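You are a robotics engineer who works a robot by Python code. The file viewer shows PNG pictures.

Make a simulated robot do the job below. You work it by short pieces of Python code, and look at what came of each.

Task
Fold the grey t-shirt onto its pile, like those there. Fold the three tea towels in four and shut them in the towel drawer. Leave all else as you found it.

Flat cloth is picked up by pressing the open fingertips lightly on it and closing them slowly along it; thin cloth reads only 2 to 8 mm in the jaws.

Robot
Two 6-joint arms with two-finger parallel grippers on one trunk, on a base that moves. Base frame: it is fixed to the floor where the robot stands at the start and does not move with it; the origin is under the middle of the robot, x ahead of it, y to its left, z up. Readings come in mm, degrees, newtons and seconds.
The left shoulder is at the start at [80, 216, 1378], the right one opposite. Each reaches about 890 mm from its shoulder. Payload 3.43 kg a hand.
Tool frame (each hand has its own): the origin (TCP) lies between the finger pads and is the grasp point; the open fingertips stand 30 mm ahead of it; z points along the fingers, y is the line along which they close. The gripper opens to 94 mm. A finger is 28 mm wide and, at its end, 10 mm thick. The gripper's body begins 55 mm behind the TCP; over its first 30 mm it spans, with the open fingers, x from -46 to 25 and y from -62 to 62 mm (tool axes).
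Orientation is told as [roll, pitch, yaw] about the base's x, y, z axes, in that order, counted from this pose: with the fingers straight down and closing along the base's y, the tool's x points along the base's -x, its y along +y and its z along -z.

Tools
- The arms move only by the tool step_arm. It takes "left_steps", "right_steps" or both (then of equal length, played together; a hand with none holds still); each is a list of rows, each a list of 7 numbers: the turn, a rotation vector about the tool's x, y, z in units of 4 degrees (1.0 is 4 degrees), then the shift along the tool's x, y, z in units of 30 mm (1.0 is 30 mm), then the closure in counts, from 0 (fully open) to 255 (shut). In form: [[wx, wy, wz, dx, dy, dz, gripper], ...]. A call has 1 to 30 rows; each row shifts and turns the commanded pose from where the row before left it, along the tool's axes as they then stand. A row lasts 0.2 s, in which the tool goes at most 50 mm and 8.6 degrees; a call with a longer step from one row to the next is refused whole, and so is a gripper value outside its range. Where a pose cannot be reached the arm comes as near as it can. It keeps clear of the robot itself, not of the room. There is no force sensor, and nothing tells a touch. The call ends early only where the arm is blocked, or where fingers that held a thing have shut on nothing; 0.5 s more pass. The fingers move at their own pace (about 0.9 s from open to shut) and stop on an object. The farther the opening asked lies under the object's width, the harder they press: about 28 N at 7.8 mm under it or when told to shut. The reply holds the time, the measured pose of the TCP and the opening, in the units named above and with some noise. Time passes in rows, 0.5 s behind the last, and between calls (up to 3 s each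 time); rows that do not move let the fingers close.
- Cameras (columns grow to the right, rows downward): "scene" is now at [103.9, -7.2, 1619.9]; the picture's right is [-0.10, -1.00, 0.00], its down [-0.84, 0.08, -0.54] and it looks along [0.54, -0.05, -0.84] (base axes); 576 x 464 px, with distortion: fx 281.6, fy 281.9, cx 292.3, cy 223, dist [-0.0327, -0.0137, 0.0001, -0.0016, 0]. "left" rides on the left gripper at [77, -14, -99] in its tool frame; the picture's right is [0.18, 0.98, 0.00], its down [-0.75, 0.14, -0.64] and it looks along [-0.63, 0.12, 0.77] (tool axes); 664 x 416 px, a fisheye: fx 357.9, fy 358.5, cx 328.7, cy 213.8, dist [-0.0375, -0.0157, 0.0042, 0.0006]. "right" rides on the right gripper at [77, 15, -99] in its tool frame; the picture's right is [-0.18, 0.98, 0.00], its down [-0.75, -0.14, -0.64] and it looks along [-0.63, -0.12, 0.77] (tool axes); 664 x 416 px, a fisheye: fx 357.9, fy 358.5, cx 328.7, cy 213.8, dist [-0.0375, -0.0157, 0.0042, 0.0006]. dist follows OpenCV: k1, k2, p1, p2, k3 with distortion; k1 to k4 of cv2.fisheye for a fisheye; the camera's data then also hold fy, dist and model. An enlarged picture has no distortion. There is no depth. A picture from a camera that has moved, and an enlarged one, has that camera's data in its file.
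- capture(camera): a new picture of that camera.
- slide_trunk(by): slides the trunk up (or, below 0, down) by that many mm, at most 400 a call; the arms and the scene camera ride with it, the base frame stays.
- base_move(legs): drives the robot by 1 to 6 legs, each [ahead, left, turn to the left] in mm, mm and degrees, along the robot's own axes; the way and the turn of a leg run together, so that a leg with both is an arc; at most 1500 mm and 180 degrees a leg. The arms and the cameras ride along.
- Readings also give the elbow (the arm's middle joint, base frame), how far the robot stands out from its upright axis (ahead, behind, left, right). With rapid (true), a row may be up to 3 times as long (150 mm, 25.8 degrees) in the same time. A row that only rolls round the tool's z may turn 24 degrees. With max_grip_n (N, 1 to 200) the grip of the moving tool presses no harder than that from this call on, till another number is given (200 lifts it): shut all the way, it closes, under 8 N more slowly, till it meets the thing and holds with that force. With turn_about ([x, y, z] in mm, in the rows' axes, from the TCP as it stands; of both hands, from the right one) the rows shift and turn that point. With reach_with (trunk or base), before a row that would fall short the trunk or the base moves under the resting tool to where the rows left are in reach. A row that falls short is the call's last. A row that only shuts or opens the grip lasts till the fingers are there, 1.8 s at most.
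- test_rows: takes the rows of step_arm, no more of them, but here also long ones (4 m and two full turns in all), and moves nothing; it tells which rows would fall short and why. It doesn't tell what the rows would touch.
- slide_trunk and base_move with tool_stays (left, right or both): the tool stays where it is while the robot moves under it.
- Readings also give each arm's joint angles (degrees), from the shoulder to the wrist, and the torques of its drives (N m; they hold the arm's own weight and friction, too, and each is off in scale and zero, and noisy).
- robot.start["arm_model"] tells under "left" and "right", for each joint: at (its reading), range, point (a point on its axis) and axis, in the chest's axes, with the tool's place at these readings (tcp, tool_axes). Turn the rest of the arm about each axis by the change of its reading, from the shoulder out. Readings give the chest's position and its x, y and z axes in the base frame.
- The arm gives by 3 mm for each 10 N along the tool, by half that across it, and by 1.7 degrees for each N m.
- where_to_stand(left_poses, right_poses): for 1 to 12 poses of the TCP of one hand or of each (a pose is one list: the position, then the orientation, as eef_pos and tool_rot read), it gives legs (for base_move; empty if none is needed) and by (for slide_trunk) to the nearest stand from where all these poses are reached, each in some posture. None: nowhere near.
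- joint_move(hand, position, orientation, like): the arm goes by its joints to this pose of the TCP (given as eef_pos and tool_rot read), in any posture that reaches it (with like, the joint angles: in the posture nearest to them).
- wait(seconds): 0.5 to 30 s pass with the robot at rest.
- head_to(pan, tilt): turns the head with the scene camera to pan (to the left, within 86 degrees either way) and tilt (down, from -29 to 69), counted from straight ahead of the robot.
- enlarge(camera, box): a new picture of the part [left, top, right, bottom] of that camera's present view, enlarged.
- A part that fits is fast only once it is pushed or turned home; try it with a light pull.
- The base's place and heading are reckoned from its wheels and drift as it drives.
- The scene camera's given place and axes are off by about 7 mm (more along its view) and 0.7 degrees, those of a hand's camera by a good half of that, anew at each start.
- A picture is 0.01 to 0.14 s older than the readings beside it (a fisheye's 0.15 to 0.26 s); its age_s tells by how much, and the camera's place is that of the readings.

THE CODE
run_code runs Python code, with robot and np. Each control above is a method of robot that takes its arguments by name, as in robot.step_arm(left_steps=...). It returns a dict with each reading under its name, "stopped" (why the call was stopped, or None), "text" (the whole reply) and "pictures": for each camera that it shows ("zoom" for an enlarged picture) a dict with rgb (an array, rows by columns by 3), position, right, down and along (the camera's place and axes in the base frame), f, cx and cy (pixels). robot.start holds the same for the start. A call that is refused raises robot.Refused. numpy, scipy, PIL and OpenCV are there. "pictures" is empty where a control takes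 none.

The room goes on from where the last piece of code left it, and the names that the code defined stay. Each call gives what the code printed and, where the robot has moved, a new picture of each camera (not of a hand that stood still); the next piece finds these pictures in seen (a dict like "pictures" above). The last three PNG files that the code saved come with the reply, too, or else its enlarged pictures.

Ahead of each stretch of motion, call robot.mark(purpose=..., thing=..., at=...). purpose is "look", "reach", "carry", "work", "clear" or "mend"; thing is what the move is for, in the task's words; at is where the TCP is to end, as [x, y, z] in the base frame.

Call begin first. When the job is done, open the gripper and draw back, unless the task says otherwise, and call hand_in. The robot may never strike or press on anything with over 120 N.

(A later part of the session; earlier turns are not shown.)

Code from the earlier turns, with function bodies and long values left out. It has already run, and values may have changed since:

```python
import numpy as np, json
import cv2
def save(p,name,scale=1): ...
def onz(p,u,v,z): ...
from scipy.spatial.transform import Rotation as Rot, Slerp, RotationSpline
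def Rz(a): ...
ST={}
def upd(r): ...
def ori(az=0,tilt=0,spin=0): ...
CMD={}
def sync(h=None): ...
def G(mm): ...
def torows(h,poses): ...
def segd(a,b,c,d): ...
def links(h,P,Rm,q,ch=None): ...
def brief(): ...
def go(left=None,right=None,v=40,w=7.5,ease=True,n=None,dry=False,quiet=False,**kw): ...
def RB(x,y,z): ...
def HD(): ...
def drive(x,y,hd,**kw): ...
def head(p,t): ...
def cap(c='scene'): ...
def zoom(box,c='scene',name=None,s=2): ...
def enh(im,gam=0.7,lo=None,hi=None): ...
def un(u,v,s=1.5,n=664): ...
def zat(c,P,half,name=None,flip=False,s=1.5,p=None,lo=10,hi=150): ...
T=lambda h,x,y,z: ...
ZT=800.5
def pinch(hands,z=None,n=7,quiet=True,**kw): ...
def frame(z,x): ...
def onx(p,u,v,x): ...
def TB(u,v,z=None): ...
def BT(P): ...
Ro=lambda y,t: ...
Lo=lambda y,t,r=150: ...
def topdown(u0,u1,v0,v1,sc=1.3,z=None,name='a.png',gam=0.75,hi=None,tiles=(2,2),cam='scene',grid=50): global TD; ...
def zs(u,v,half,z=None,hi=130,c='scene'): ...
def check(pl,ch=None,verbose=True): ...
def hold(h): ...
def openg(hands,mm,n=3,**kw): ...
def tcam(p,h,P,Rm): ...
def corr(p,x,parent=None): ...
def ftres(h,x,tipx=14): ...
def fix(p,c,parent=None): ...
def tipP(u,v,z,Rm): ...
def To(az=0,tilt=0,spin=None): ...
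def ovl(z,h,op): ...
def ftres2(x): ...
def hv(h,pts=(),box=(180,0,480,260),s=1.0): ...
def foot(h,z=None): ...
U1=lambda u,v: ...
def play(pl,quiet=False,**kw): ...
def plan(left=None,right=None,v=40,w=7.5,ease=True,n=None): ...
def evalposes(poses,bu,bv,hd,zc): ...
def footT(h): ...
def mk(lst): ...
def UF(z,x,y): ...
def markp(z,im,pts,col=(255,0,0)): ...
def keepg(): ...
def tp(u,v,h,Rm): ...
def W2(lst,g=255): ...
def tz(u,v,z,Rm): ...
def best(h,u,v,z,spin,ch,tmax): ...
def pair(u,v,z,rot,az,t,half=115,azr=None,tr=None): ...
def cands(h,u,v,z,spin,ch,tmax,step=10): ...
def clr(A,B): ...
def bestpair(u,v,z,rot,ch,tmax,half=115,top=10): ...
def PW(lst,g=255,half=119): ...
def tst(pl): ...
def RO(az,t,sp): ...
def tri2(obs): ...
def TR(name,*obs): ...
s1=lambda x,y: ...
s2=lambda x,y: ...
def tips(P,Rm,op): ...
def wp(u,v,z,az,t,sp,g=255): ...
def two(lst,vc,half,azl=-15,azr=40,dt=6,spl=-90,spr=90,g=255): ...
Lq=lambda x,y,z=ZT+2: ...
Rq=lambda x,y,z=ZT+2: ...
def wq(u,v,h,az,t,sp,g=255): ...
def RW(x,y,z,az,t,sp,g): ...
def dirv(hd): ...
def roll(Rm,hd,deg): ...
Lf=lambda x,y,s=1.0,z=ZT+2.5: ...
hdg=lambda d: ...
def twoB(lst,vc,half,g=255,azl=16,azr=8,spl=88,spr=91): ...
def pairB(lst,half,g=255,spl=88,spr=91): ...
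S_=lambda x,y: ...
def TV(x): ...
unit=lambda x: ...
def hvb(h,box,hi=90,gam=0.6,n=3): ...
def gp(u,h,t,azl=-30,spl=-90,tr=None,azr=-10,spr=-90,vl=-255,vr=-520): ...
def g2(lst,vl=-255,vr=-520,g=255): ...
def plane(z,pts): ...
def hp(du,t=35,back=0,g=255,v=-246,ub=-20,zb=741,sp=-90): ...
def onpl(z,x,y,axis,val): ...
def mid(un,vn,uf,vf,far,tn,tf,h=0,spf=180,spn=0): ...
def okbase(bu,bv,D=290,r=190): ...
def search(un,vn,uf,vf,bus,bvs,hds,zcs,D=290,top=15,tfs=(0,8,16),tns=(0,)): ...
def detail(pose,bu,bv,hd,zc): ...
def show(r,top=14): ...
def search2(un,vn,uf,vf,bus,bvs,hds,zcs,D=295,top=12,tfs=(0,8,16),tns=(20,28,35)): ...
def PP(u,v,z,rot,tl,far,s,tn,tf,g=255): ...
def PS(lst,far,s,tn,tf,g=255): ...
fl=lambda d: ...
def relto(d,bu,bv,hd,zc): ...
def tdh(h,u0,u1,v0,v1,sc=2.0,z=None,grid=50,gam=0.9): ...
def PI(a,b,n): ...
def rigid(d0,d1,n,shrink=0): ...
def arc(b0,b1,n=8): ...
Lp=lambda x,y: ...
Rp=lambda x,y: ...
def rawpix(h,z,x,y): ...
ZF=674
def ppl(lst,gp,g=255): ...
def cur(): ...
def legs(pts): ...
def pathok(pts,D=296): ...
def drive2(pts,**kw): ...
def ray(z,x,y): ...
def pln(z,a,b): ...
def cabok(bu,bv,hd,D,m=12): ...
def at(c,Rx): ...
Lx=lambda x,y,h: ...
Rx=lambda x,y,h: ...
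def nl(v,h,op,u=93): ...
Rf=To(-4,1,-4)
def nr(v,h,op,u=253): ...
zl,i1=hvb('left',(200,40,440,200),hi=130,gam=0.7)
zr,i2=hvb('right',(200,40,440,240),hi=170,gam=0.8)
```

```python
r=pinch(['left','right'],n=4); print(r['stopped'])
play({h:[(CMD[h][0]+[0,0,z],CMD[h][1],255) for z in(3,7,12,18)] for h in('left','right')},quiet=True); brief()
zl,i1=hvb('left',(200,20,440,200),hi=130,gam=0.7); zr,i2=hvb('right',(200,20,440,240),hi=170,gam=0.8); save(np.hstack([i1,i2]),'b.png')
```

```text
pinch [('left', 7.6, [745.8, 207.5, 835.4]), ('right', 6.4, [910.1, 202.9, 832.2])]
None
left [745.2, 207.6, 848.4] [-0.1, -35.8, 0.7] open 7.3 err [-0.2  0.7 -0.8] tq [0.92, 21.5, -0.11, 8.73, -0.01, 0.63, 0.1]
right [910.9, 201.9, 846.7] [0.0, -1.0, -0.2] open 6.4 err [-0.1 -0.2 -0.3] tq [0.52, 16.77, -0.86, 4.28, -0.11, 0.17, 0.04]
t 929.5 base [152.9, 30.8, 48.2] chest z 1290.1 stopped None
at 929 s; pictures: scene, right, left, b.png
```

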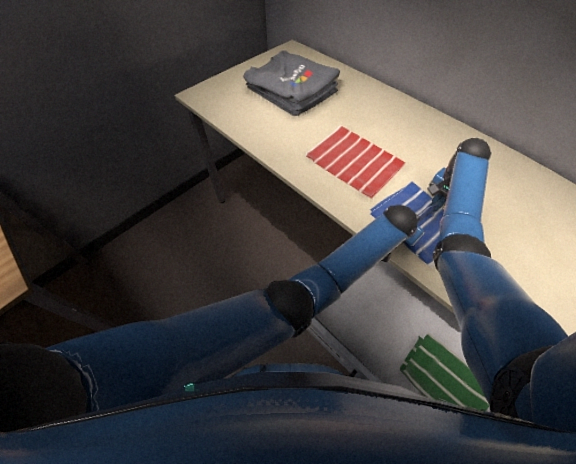

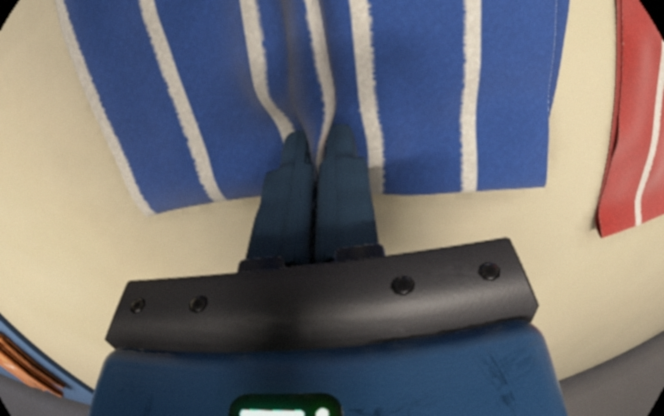

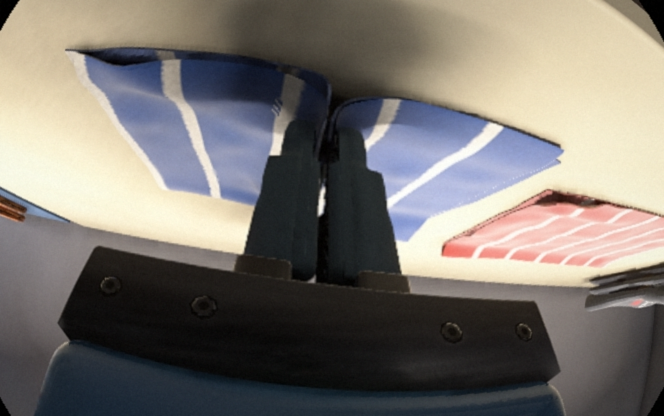

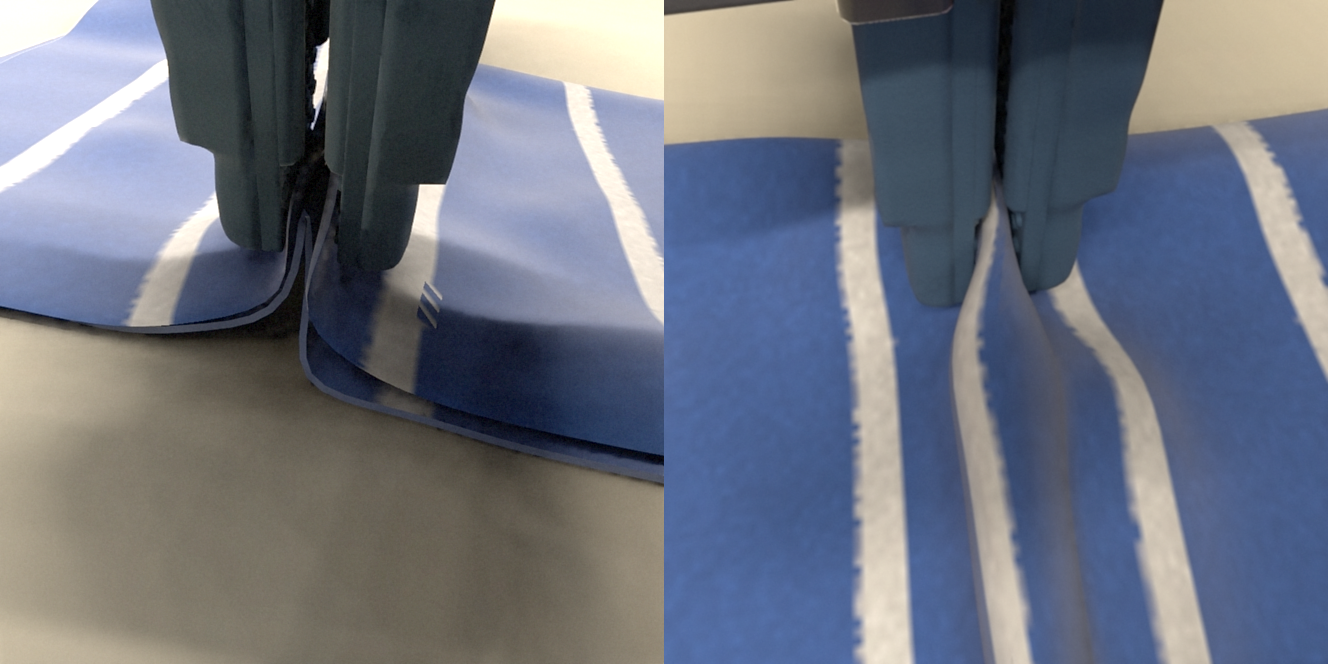

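```python
robot.mark(purpose='work',thing='blue tea towel',at=list((CMD['left'][0]+[0,0,150]).round()))
upd(robot.slide_trunk(by=148)); sync(); brief()
zl,il=hv('left',box=(130,0,546,300)); zr,ir=hv('right',box=(130,0,546,300)); save(np.hstack([il,ir]),'b.png')
cl_,cr_=BT(T('left',14,0,30)),BT(T('right',0,0,30)); print(cl_.round(1),cr_.round(1),np.linalg.norm(cl_-cr_))
```

```text
left [745.2, 208.1, 996.3] [-0.1, -35.8, 0.7] open 7.3 err [0. 0. 0.] tq [0.79, 20.68, 0.11, 9.3, 0.02, 0.46, 0.07]
right [910.9, 202.2, 994.0] [0.0, -1.0, -0.2] open 6.4 err [0. 0. 0.] tq [0.96, 16.68, -0.6, 4.31, 0.01, -0.07, 0.02]
t 931.8 base [152.9, 30.8, 48.2] chest z 1438.1 stopped None
[ 93.7 -41.5 963.8] [253.  -58.6 964. ] 160.13939325059798
at 933 s; pictures: scene, right, left, b.png
```

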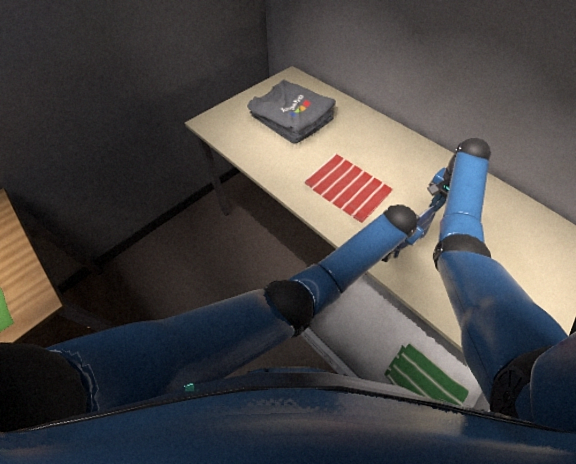

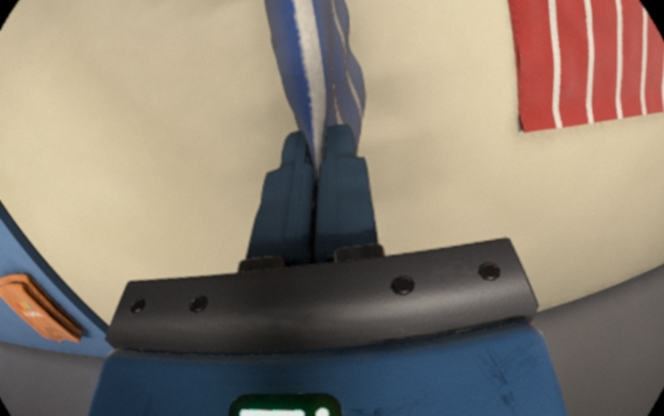

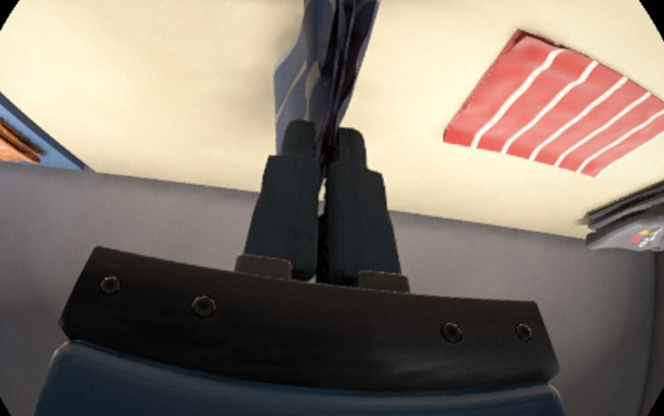

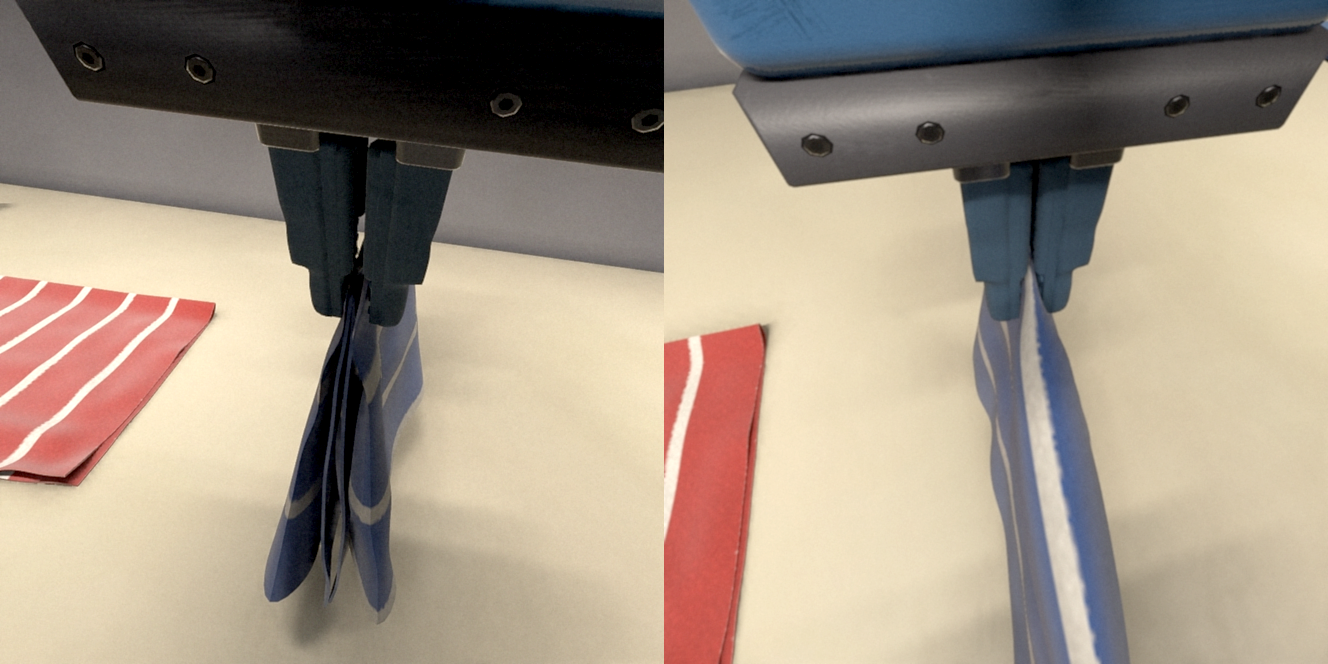

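```python
def grab(near,far):
    cn=CMD[near][0]+CMD[near][1]@np.array([14,0,30.]); cf=CMD[far][0]+CMD[far][1]@np.array([0,0,30.])
    c=(cn+cf)/2; d=BT(cf)-BT(cn); hd=hdg(d)
    return {h:(Rz(-hd)@(CMD[h][0]-c),Rz(-hd)@CMD[h][1]) for h in('left','right')}
def PQ(gr,u,v,z,rot,tl,g=255):
    M=Rot.from_rotvec(-TV([0,1,0])*np.radians(tl)).as_matrix()@Rz(rot); C=TB(u,v,z)
    return {h:(C+M@p,M@Rm,g) for h,(p,Rm) in gr.items()}
def PL(gr,lst): q=[PQ(gr,*a) for a in lst]; return {h:[x[h] for x in q] for h in gr}
grB=grab('left','right')
stL=(-535,-360,0,1438)
pre=PQ(grB,-55,-368,ZT+150,-90,20); rp=relto(pre,*stL)
for h in rp: print(h,BT(rp[h][0]).round())
pl=rigid({h:CMD[h] for h in('left','right')},rp,6)
go(**pl,v=30,w=5,dry=True)
for a in[(-30,-368,ZF+140,-90,28),(-175,-368,ZF+30,-90,15)]: print(evalposes([fl(PQ(grB,*a))],*stL))
pts=[(-540,-270,22),stL[:3]]; print(pathok(pts))
```

```text
left [-238.  210.  981.]
right [-120.   92.  979.]
left rows 18 margin 24.2 at 0 [-51  38   0  56  -2 -58   2] jump 8
right rows 18 margin 11.5 at 6 [  13   21    0   90    3 -104   51] jump 7
arm-arm clearance 38 at 0
left arm-table 308 at 0 hand body-table 224 at 0
right arm-table 293 at 7 hand body-table 226 at 11
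(np.float64(53.2), 62)
(np.float64(47.9), 62)
[False, False, True, True, True, True, True, True, True, True, True, True, True, True, True, True, True, True]
at 933 s; pictures: none, as the robot has not moved
```

```python
stL=(-535,-220,0,1438)
rp=relto(pre,*stL); pl=rigid({h:CMD[h] for h in('left','right')},rp,6)
print([evalposes([fl(PQ(grB,*a))],*stL) for a in[(-55,-368,ZT+150,-90,20),(-30,-368,ZF+140,-90,28),(-175,-368,ZF+30,-90,15)]])
go(**pl,v=30,w=5,dry=True)
pts=[stL[:3]]; print(pathok(pts),[(round(a),round(b),round(c)) for a,b,c in arc(cur(),pts[0],4)])
```

```text
[(np.float64(20.7), 62), (np.float64(52.4), 62), (np.float64(37.7), 62)]
left rows 14 margin 23.9 at 0 [-51  38   0  56  -2 -58   2] jump 8
right rows 14 margin 12.4 at 5 [  18   21    0   90    4 -103   48] jump 8
arm-arm clearance 38 at 0
left arm-table 308 at 1 hand body-table 224 at 2
right arm-table 288 at 6 hand body-table 219 at 10
[False, True, True, True, True, True, True, True, True] [(-516, -177, 44), (-517, -189, 33), (-521, -200, 22), (-527, -211, 11), (-535, -220, 0)]
at 933 s; pictures: none, as the robot has not moved
```

```python
robot.mark(purpose='carry',thing='blue tea towel',at=list(pre['left'][0].round()))
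go(**pl,v=30,w=5)
drive2(pts)
for h in('left','right'): print(h,BT(T(h,0,0,30)).round(1),ST[h+'_opening'])
zl,il=hv('left',box=(60,0,600,400)); zr,ir=hv('right',box=(60,0,600,400)); save(np.hstack([il,ir]),'b.png')
topdown(-300,120,-560,60,1.6,z=ZF+14,name='a.png',gam=0.8)
```

```text
left rows 14 margin 23.9 at 0 [-51  38   0  56  -2 -58   2] jump 8
right rows 14 margin 12.4 at 5 [  18   21    0   90    4 -103   48] jump 8
arm-arm clearance 38 at 0
left arm-table 308 at 1 hand body-table 224 at 2
right arm-table 288 at 6 hand body-table 219 at 10
left [507.7, 341.6, 980.6] [24.7, -34.5, -52.8] open 7.0 err [-0.6 -1.4 -0.1] tq [0.4, 10.17, -0.03, 8.6, 0.41, 0.4, 0.09]
right [633.4, 232.7, 979.8] [19.9, -1.5, -39.8] open 6.4 err [-0.1 -1.6  1.3] tq [1.43, 6.31, -0.3, 4.68, 0.0, 0.38, -0.01]
t 936.0 base [152.9, 30.8, 48.2] chest z 1438.2 stopped None
base [-534.8 -221.2   -0.9] chest [-535. -219. 1438.] None
left [ -59.2 -304.5  957.9] 7.0
right [ -58.8 -453.4  951.3] 6.2
at 939 s; pictures: scene, right, left, b.png, a.png
```

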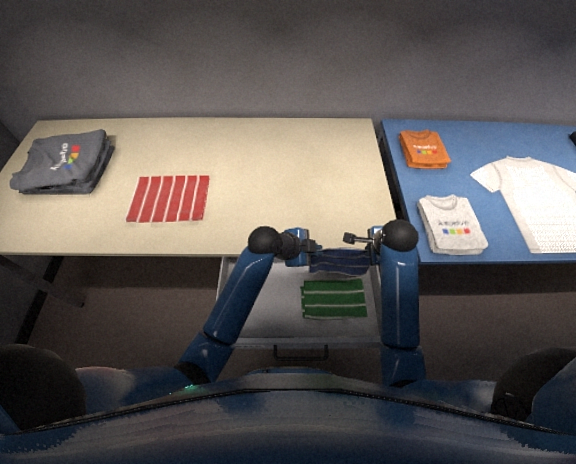

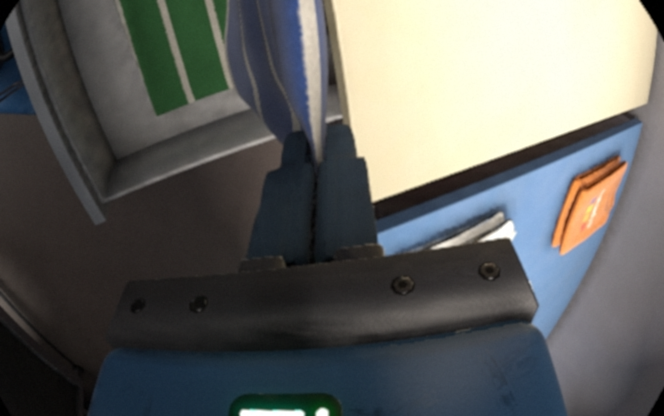

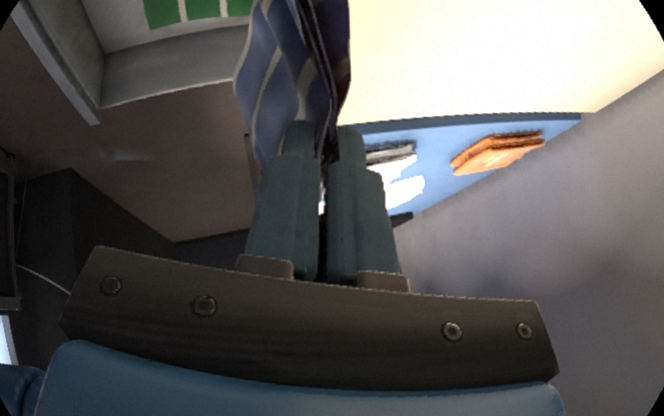

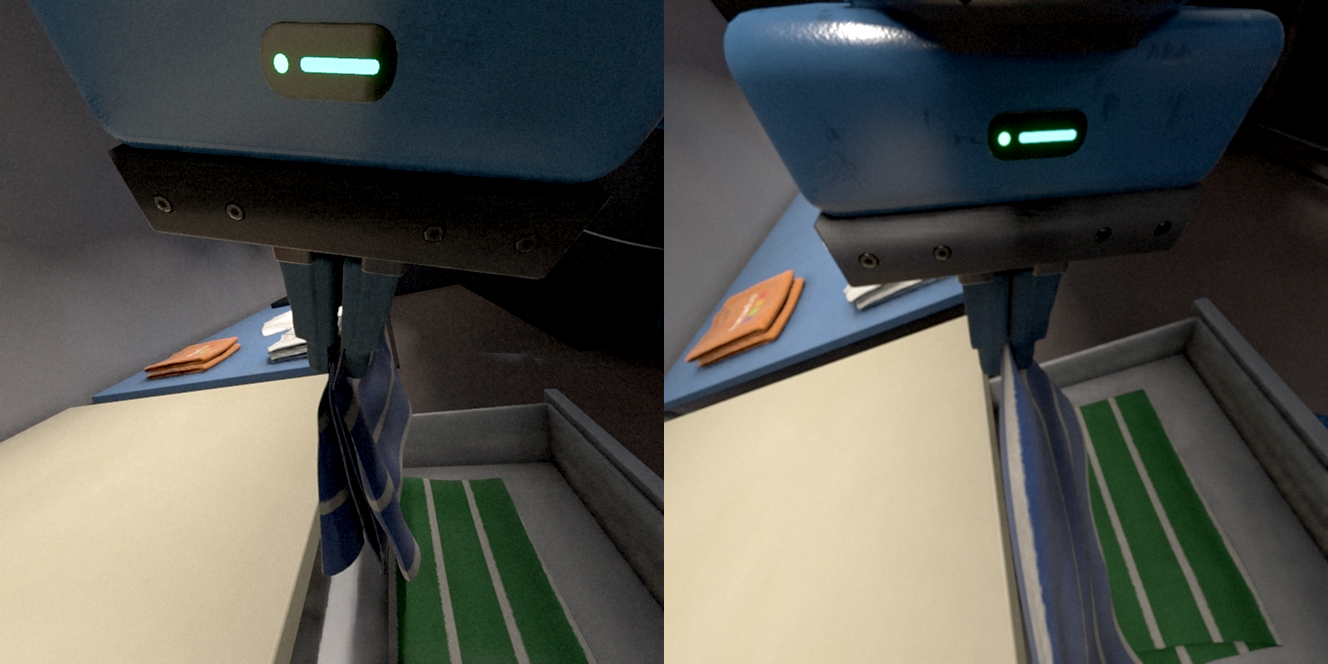

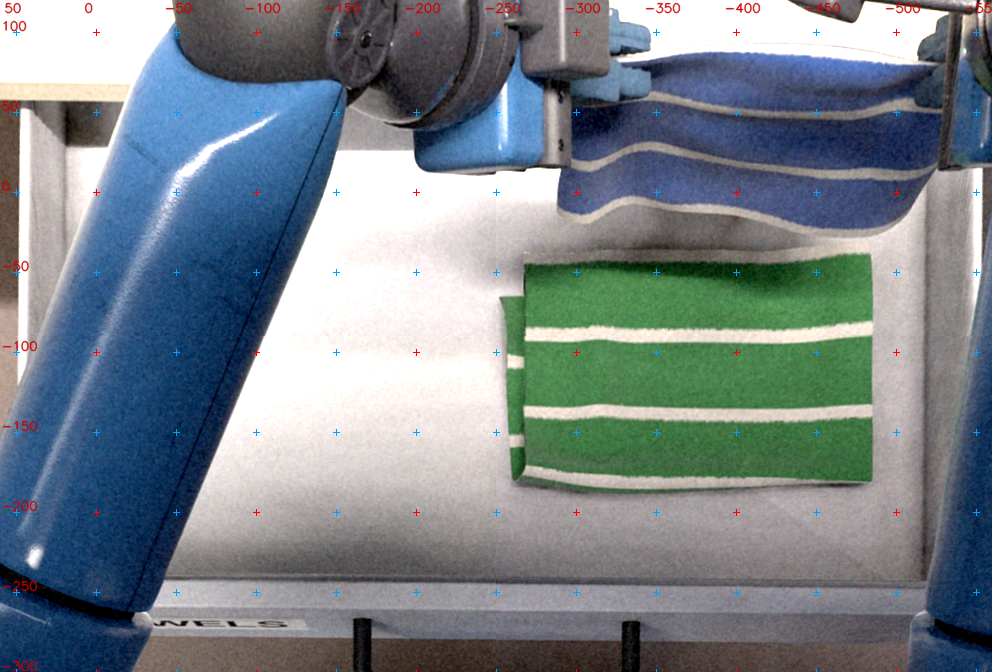

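```python
TR('floor corner',Lp(552,462),Rp(1186,352)); TR('green fold corner',Lp(501,478),Rp(1142,389)); TR('green stripe end',Lp(466,480),Rp(1112,399)); TR('panel',Lp(556,389),Rp(1206,298))
print('edge',[BT(onz(zl,*UF(zl,x,y),ZT)).round() for x,y in[(312,520),(272,660)]],[BT(onz(zr,*UF(zr,x-664,y),ZT)).round() for x,y in[(972,345),(1008,660)]])
print('green open edge',Lx(392,660,ZF+12-ZT),' green left end',Rx(1200,645,ZF+14-ZT))
```

```text
floor corner [ -70. -247. 1096.] [165.8 139.7]
green fold corner [ -75. -236. 1115.] [163.4 143.3]
green stripe end [ -82. -227. 1130.] [161.3 144.5]
panel [ -61. -244. 1095.] [157.6 135.2]
edge [array([  10., -343.,  800.]), array([  11., -265.,  800.])] [array([  16., -568.,  800.]), array([  15., -309.,  800.])]
green open edge [ -34.5 -323.9  686. ]  green left end [-117.2 -278.1  688. ]
at 939 s; pictures: none, as the robot has not moved
```

```python
def ray(z,x,y):
    fy=z.get('fy',z['f']); d=z.get('dist'); xn,yn=(x-z['cx'])/z['f'],(y-z['cy'])/fy
    if d is not None and np.any(np.array(d)!=0):
        K=np.array([[z['f'],0,z['cx']],[0,fy,z['cy']],[0,0,1.]]); pt=np.array([[[x,y]]],float)
        xn,yn=(cv2.fisheye.undistortPoints(pt,K,np.array(d,float)) if len(d)==4 else cv2.undistortPoints(pt,K,np.array(d,float)))[0,0]
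    D=np.array(z['along'])+np.array(z['right'])*xn+np.array(z['down'])*yn
    return np.array(z['position'],float),D/np.linalg.norm(D)
TR('floor corner',Lp(552,462),Rp(1186,352)); TR('green fold corner',Lp(501,478),Rp(1142,389)); TR('green stripe end',Lp(466,480),Rp(1112,399)); TR('panel',Lp(556,389),Rp(1206,298))
```

```text
floor corner [-253. -527.  673.] [2.2 2.2]
green fold corner [-176. -491.  686.] [0.6 0.6]
green stripe end [-134. -489.  687.] [0.1 0.1]
panel [-273. -547.  768.] [0.6 0.6]
at 939 s; pictures: none, as the robot has not moved
```

```python
pl=PL(grB,[(-45,-376,ZF+215,-90,24),(-26,-377,ZF+165,-90,28),(-20,-377,ZF+146,-90,28)])
go(**pl,v=20,w=5)
zl,il=hv('left',box=(130,0,546,300)); zr,ir=hv('right',box=(130,0,546,300)); save(np.hstack([il,ir]),'b.png')
zB,im=zs(-60,-370,60,z=720,hi=150); save(im,'a.png',1.5)
```

```text
left rows 9 margin 42.7 at 0 [-26   1   0 104  24 -71 -68] jump 5
right rows 9 margin 22.5 at 0 [  2  -4   0 117   0 -93  86] jump 5
arm-arm clearance 62 at 4
left arm-table 171 at 8 hand body-table 102 at 8
right arm-table 207 at 8 hand body-table 999 at None
left [639.7, -49.8, 848.8] [33.4, -32.4, -102.5] open 7.0 err [-0.2 -0.3  0.3] tq [0.5, 10.7, 0.08, 8.65, 0.38, 0.46, 0.06]
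right [653.0, -214.5, 847.0] [28.1, -1.7, -84.7] open 6.2 err [0.2 0.3 0.4] tq [1.16, 5.45, -0.5, 4.79, -0.06, 0.43, 0.04]
t 941.6 base [136.9, -15.0, 3.1] chest z 1438.2 stopped None
at 942 s; pictures: scene, right, left, b.png, a.png
```

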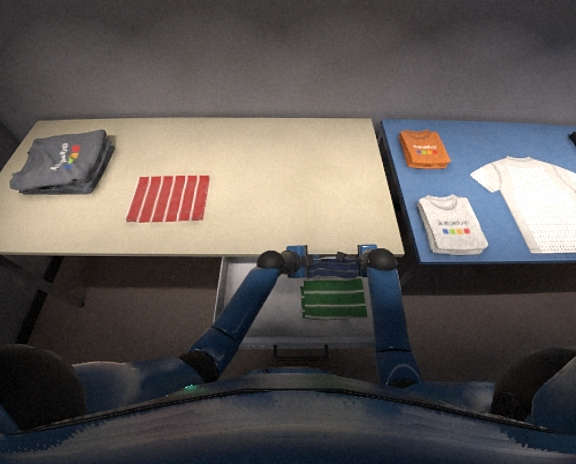

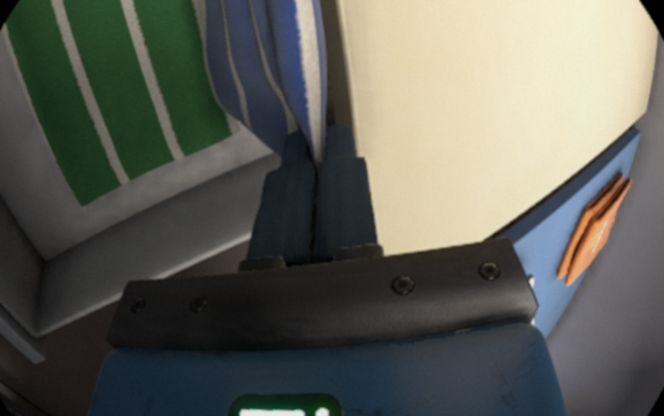

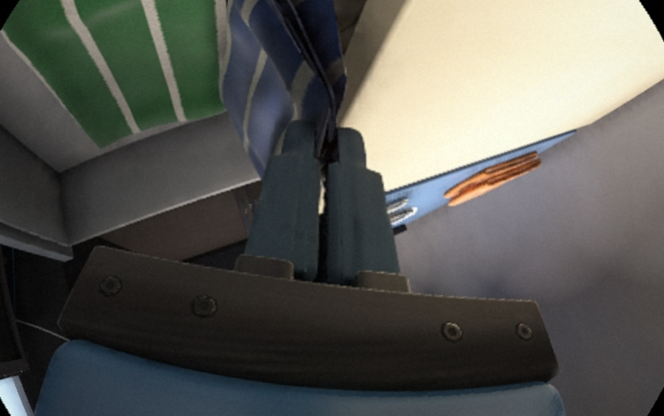

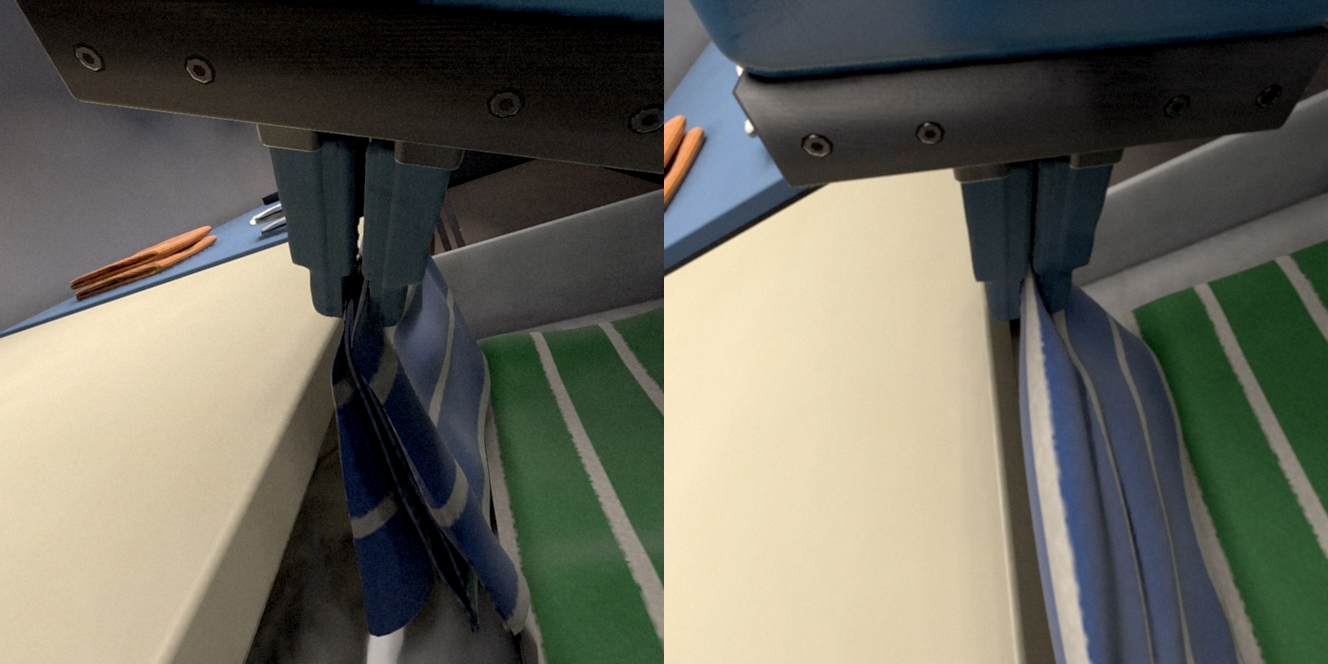

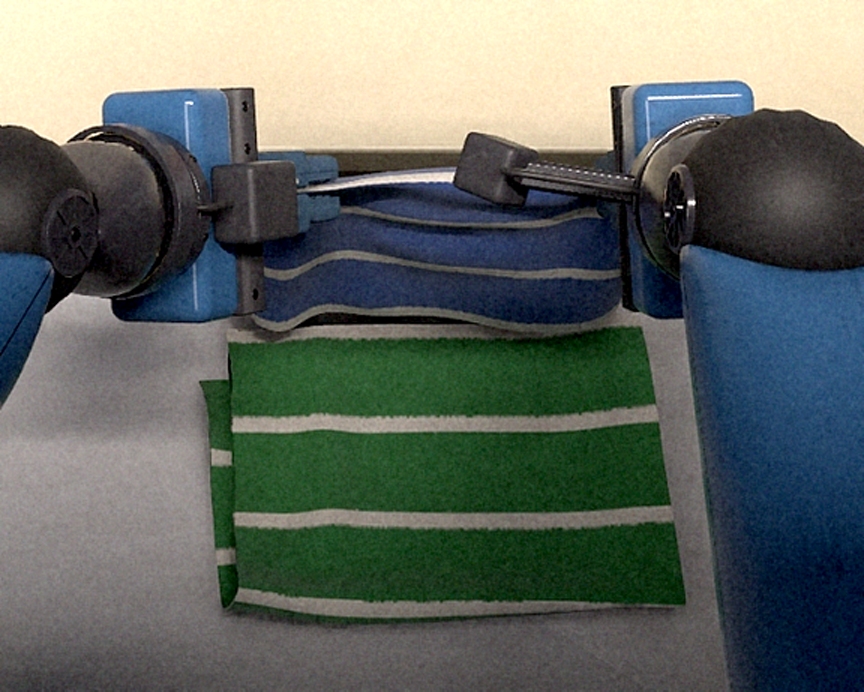

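```python
TR('near corner',Lp(520,632),(zB,285/1.5,330/1.5)); TR('bulge',Lp(488,370),Rp(1160,365))
pl=PL(grB,[(-34,-377,ZF+141,-90,28),(-50,-377,ZF+131,-90,26),(-80,-377,ZF+108,-90,23),(-115,-377,ZF+76,-90,19),(-142,-377,ZF+48,-90,15),(-152,-377,ZF+36,-90,13)])
go(**pl,v=13,w=5)
zl,il=hv('left',box=(130,0,546,300)); zr,ir=hv('right',box=(130,0,546,300)); save(np.hstack([il,ir]),'b.png')
zB,im=zs(-90,-370,60,z=700,hi=150); save(im,'a.png',1.5)
```

```text
near corner [ -36. -299.  685.] [1.9 1.9]
bulge [ -43. -453.  691.] [0.3 0.3]
left rows 14 margin 34.6 at 13 [-33  -1   0  65  37 -38 -83] jump 2
right rows 14 margin 53.5 at 1 [  2  -6   0  93   1 -60  85] jump 2
arm-arm clearance 62 at 3
left arm-table 171 at 13 hand body-table 999 at None
right arm-table 192 at 13 hand body-table 999 at None
left [516.1, -58.6, 741.3] [16.0, -35.2, -92.5] open 6.7 err [-0.  -0.4 -0.2] tq [0.99, 7.65, 0.16, 7.87, 0.5, 0.16, 0.02]
right [528.9, -223.5, 739.1] [13.0, -1.1, -84.1] open 6.2 err [ 0.5  0.  -0.2] tq [1.11, 2.62, -0.4, 4.22, -0.07, 0.16, 0.02]
t 945.4 base [136.9, -15.0, 3.1] chest z 1438.2 stopped None
at 946 s; pictures: scene, right, left, b.png, a.png
```

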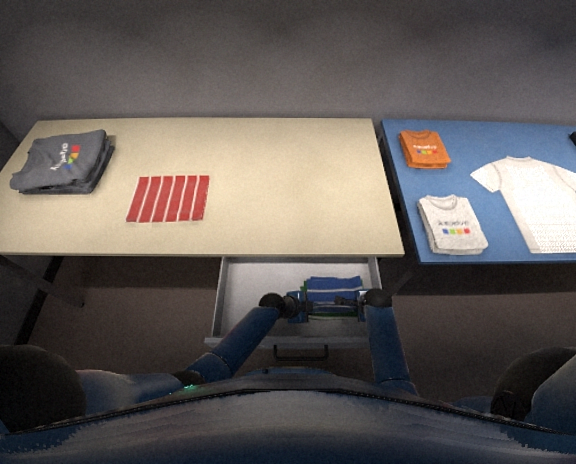

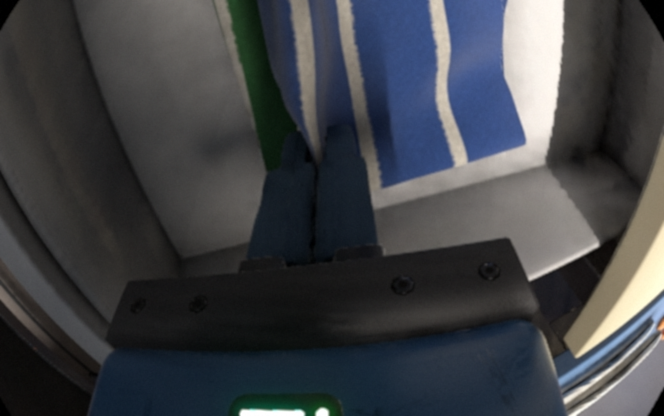

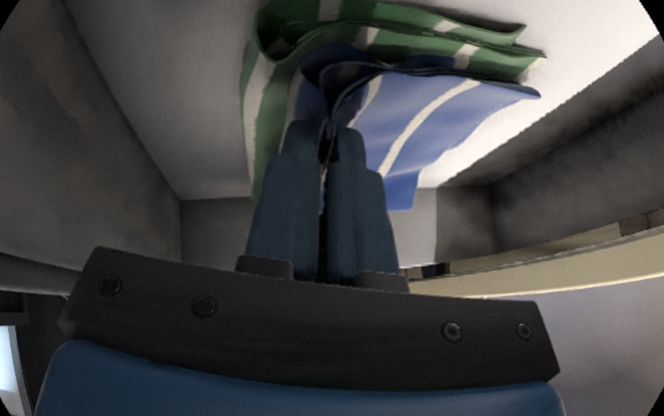

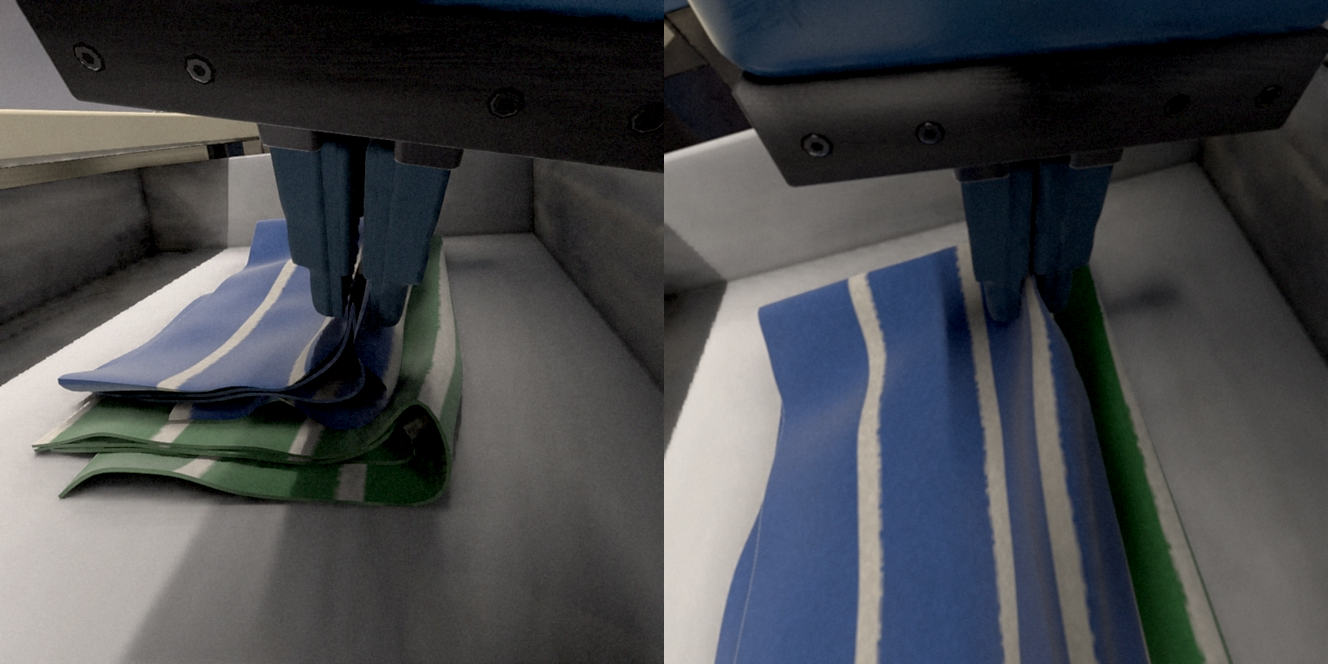

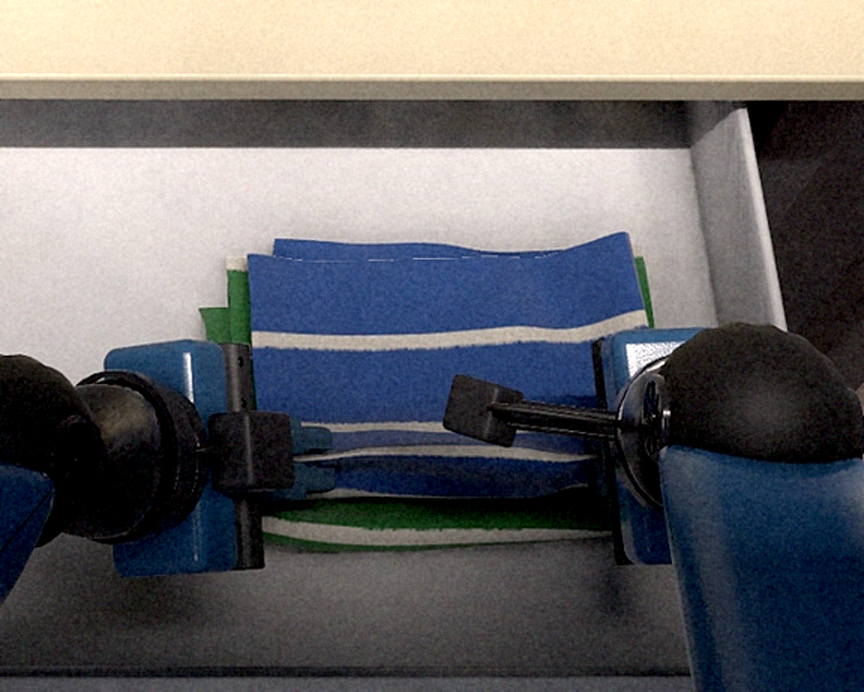

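```python
z1,i1=hvb('left',(270,0,600,170),hi=120,gam=0.65); save(i1,'a.png',1.7)
for nm,x,y in[('top end',60,381),('bottom end',172,415),('bulge',385,410),('green top end',35,447),('green fold',445,470)]:
    print(nm,[onpl(zl,*UF(zl,x,y),1,vv).round().tolist() for vv in(-268,-282,-296)])
```

```text
top end [[-65.0, -268.0, 706.0], [-46.0, -282.0, 696.0], [-28.0, -296.0, 686.0]]
bottom end [[-102.0, -268.0, 696.0], [-89.0, -282.0, 684.0], [-76.0, -296.0, 672.0]]
bulge [[-165.0, -268.0, 700.0], [-162.0, -282.0, 689.0], [-159.0, -296.0, 678.0]]
green top end [[-47.0, -268.0, 681.0], [-25.0, -282.0, 667.0], [-4.0, -296.0, 653.0]]
green fold [[-178.0, -268.0, 683.0], [-178.0, -282.0, 669.0], [-177.0, -296.0, 656.0]]
at 946 s; pictures: a.png
```

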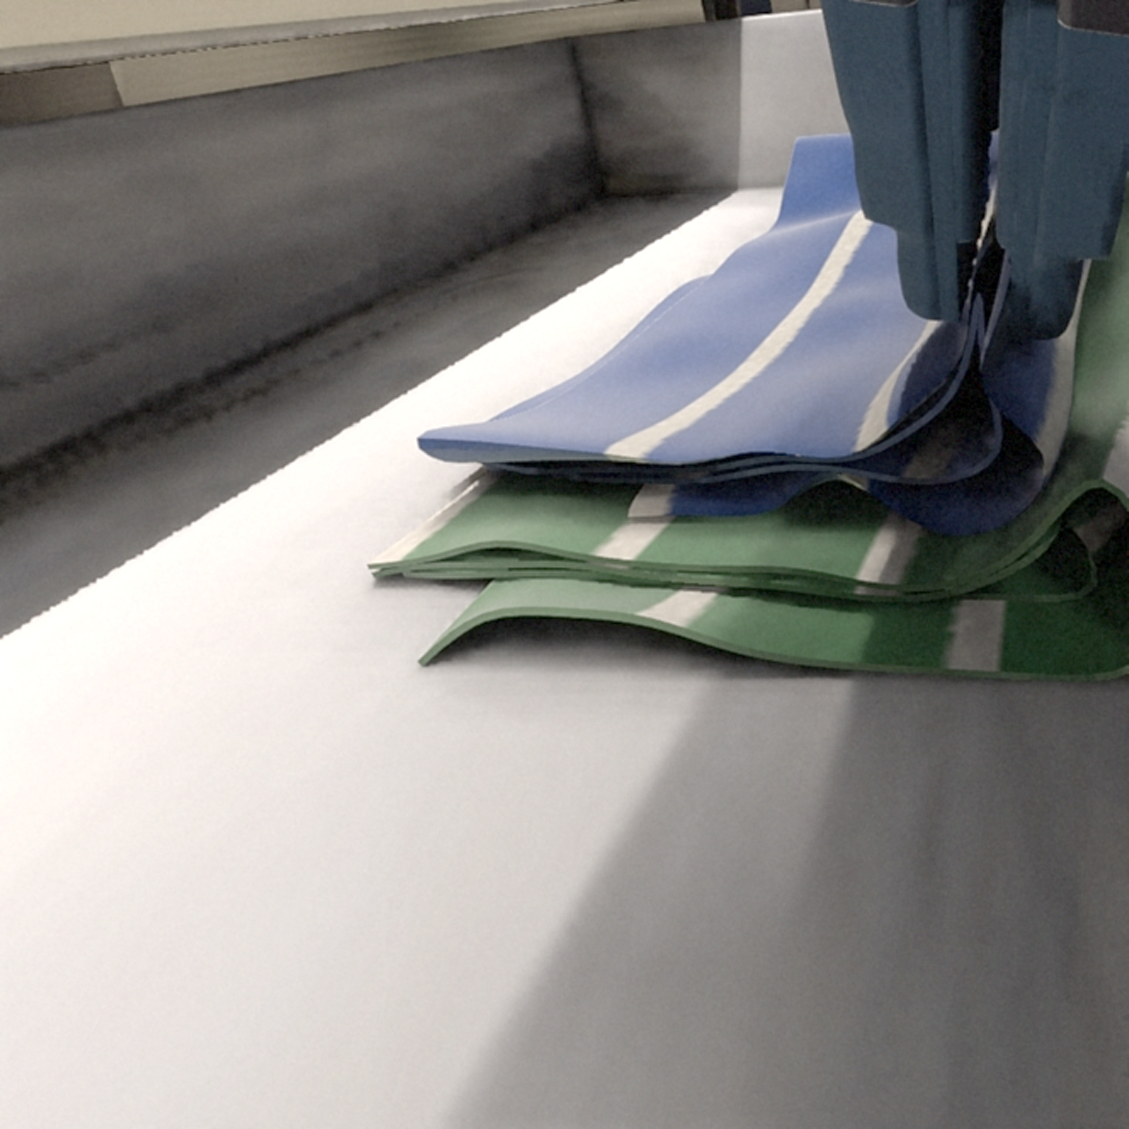

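```python
robot.mark(purpose='mend',thing='blue tea towel',at=list(PQ(grB,-168,-377,701,-90,11)['left'][0].round()))
pl=PL(grB,[(-120,-377,765,-90,20),(-65,-377,812,-90,28),(-22,-377,818,-90,32),(-18,-377,807,-90,32)])
go(**pl,v=22,w=5)
z1,i1=hvb('left',(130,0,460,200),hi=150,gam=0.7); zr,ir=hv('right',box=(130,0,546,300)); save(np.hstack([i1,ir]),'b.png'); zl=z1
zB,im=zs(-60,-370,50,z=720,hi=150); save(im,'a.png',1.5)
```

```text
left rows 10 margin 38.0 at 0 [-33  -2   0  67  36 -38 -82] jump 5
right rows 10 margin 49.2 at 5 [  3 -12   0  98   1 -60  85] jump 4
arm-arm clearance 62 at 5
left arm-table 159 at 9 hand body-table 999 at None
right arm-table 195 at 9 hand body-table 999 at None
left [639.8, -49.8, 834.4] [38.0, -31.2, -104.8] open 6.7 err [-0.2 -0.3  0. ] tq [0.37, 10.73, -0.01, 8.65, 0.34, 0.58, 0.08]
right [652.6, -215.1, 832.8] [31.9, -1.7, -85.0] open 6.2 err [-0.4 -0.3  0.3] tq [1.35, 5.06, -0.53, 5.06, -0.03, 0.57, 0.01]
t 948.0 base [136.9, -15.0, 3.1] chest z 1438.2 stopped None
at 949 s; pictures: scene, right, left, b.png, a.png
```

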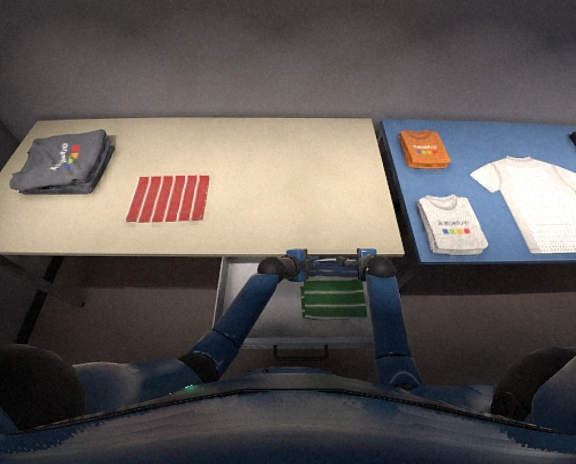

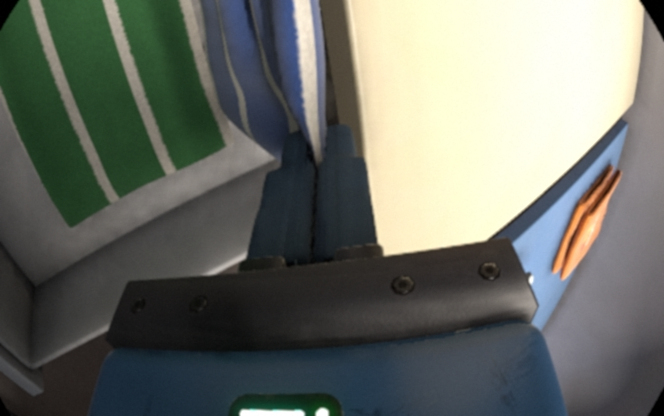

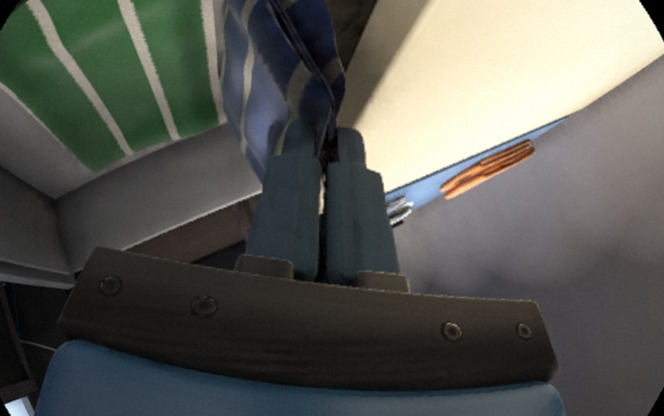

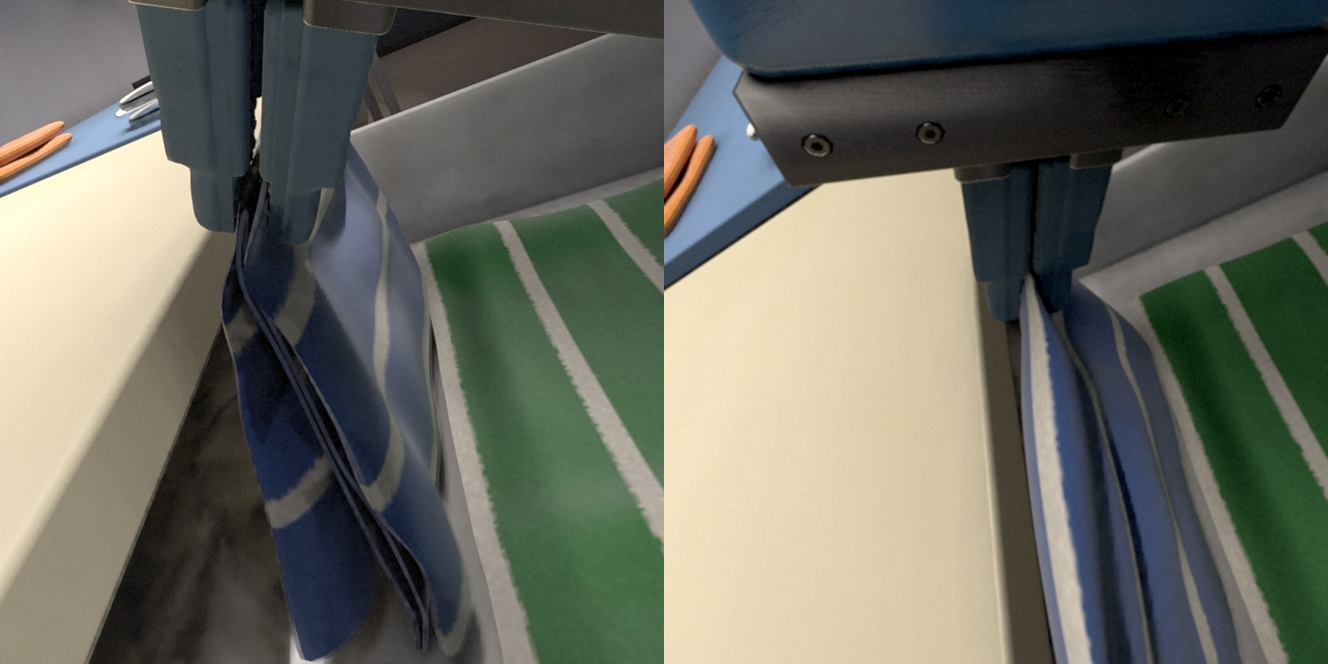

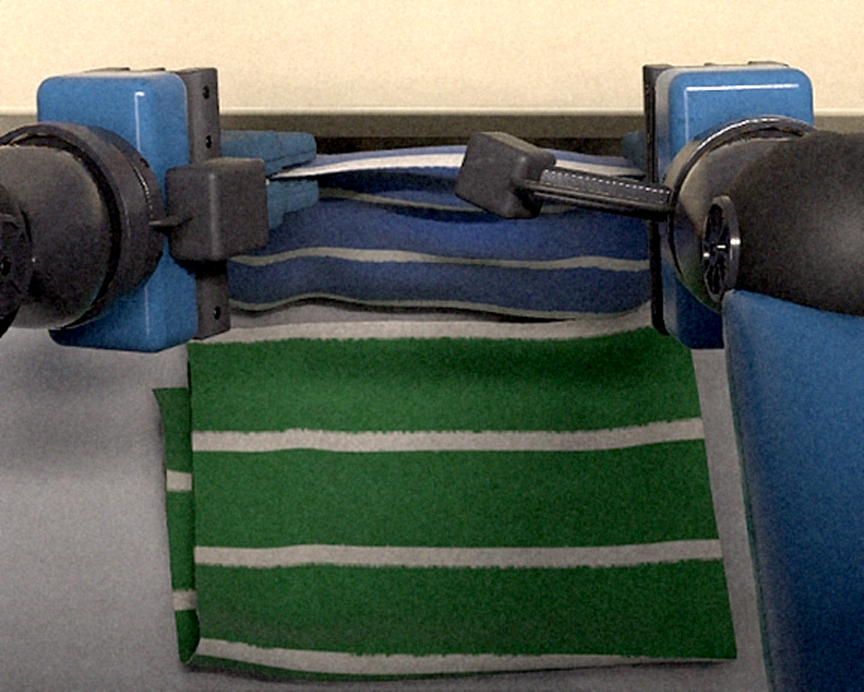

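```python
pl=PL(grB,[(-40,-377,804,-90,30),(-70,-377,784,-90,27),(-105,-377,753,-90,23),(-135,-377,724,-90,19),(-151,-377,709,-90,16)])
go(**pl,v=13,w=5)
zl,il=hvb('left',(230,0,600,200),hi=130,gam=0.7); zr,ir=hv('right',box=(130,0,546,300)); save(np.hstack([il,ir]),'b.png')
zB,im=zs(-90,-370,60,z=700,hi=150); save(im,'a.png',1.5)
```

```text
left rows 14 margin 34.6 at 13 [-34  -2   0  65  37 -34 -84] jump 2
right rows 14 margin 53.2 at 11 [  3 -13   0  85   0 -54  84] jump 1
arm-arm clearance 62 at 2
left arm-table 163 at 0 hand body-table 999 at None
right arm-table 198 at 0 hand body-table 999 at None
left [515.0, -58.9, 740.1] [19.7, -34.9, -94.9] open 6.7 err [-0.5 -0.7  0. ] tq [0.48, 7.09, 0.09, 7.71, 0.4, 0.25, 0.1]
right [527.4, -223.3, 738.0] [16.0, -1.2, -84.5] open 5.9 err [-0.5  0.2  0.1] tq [1.18, 2.77, -0.41, 4.07, -0.01, 0.22, 0.02]
t 952.5 base [136.9, -15.0, 3.1] chest z 1438.2 stopped None
at 953 s; pictures: scene, right, left, b.png, a.png
```

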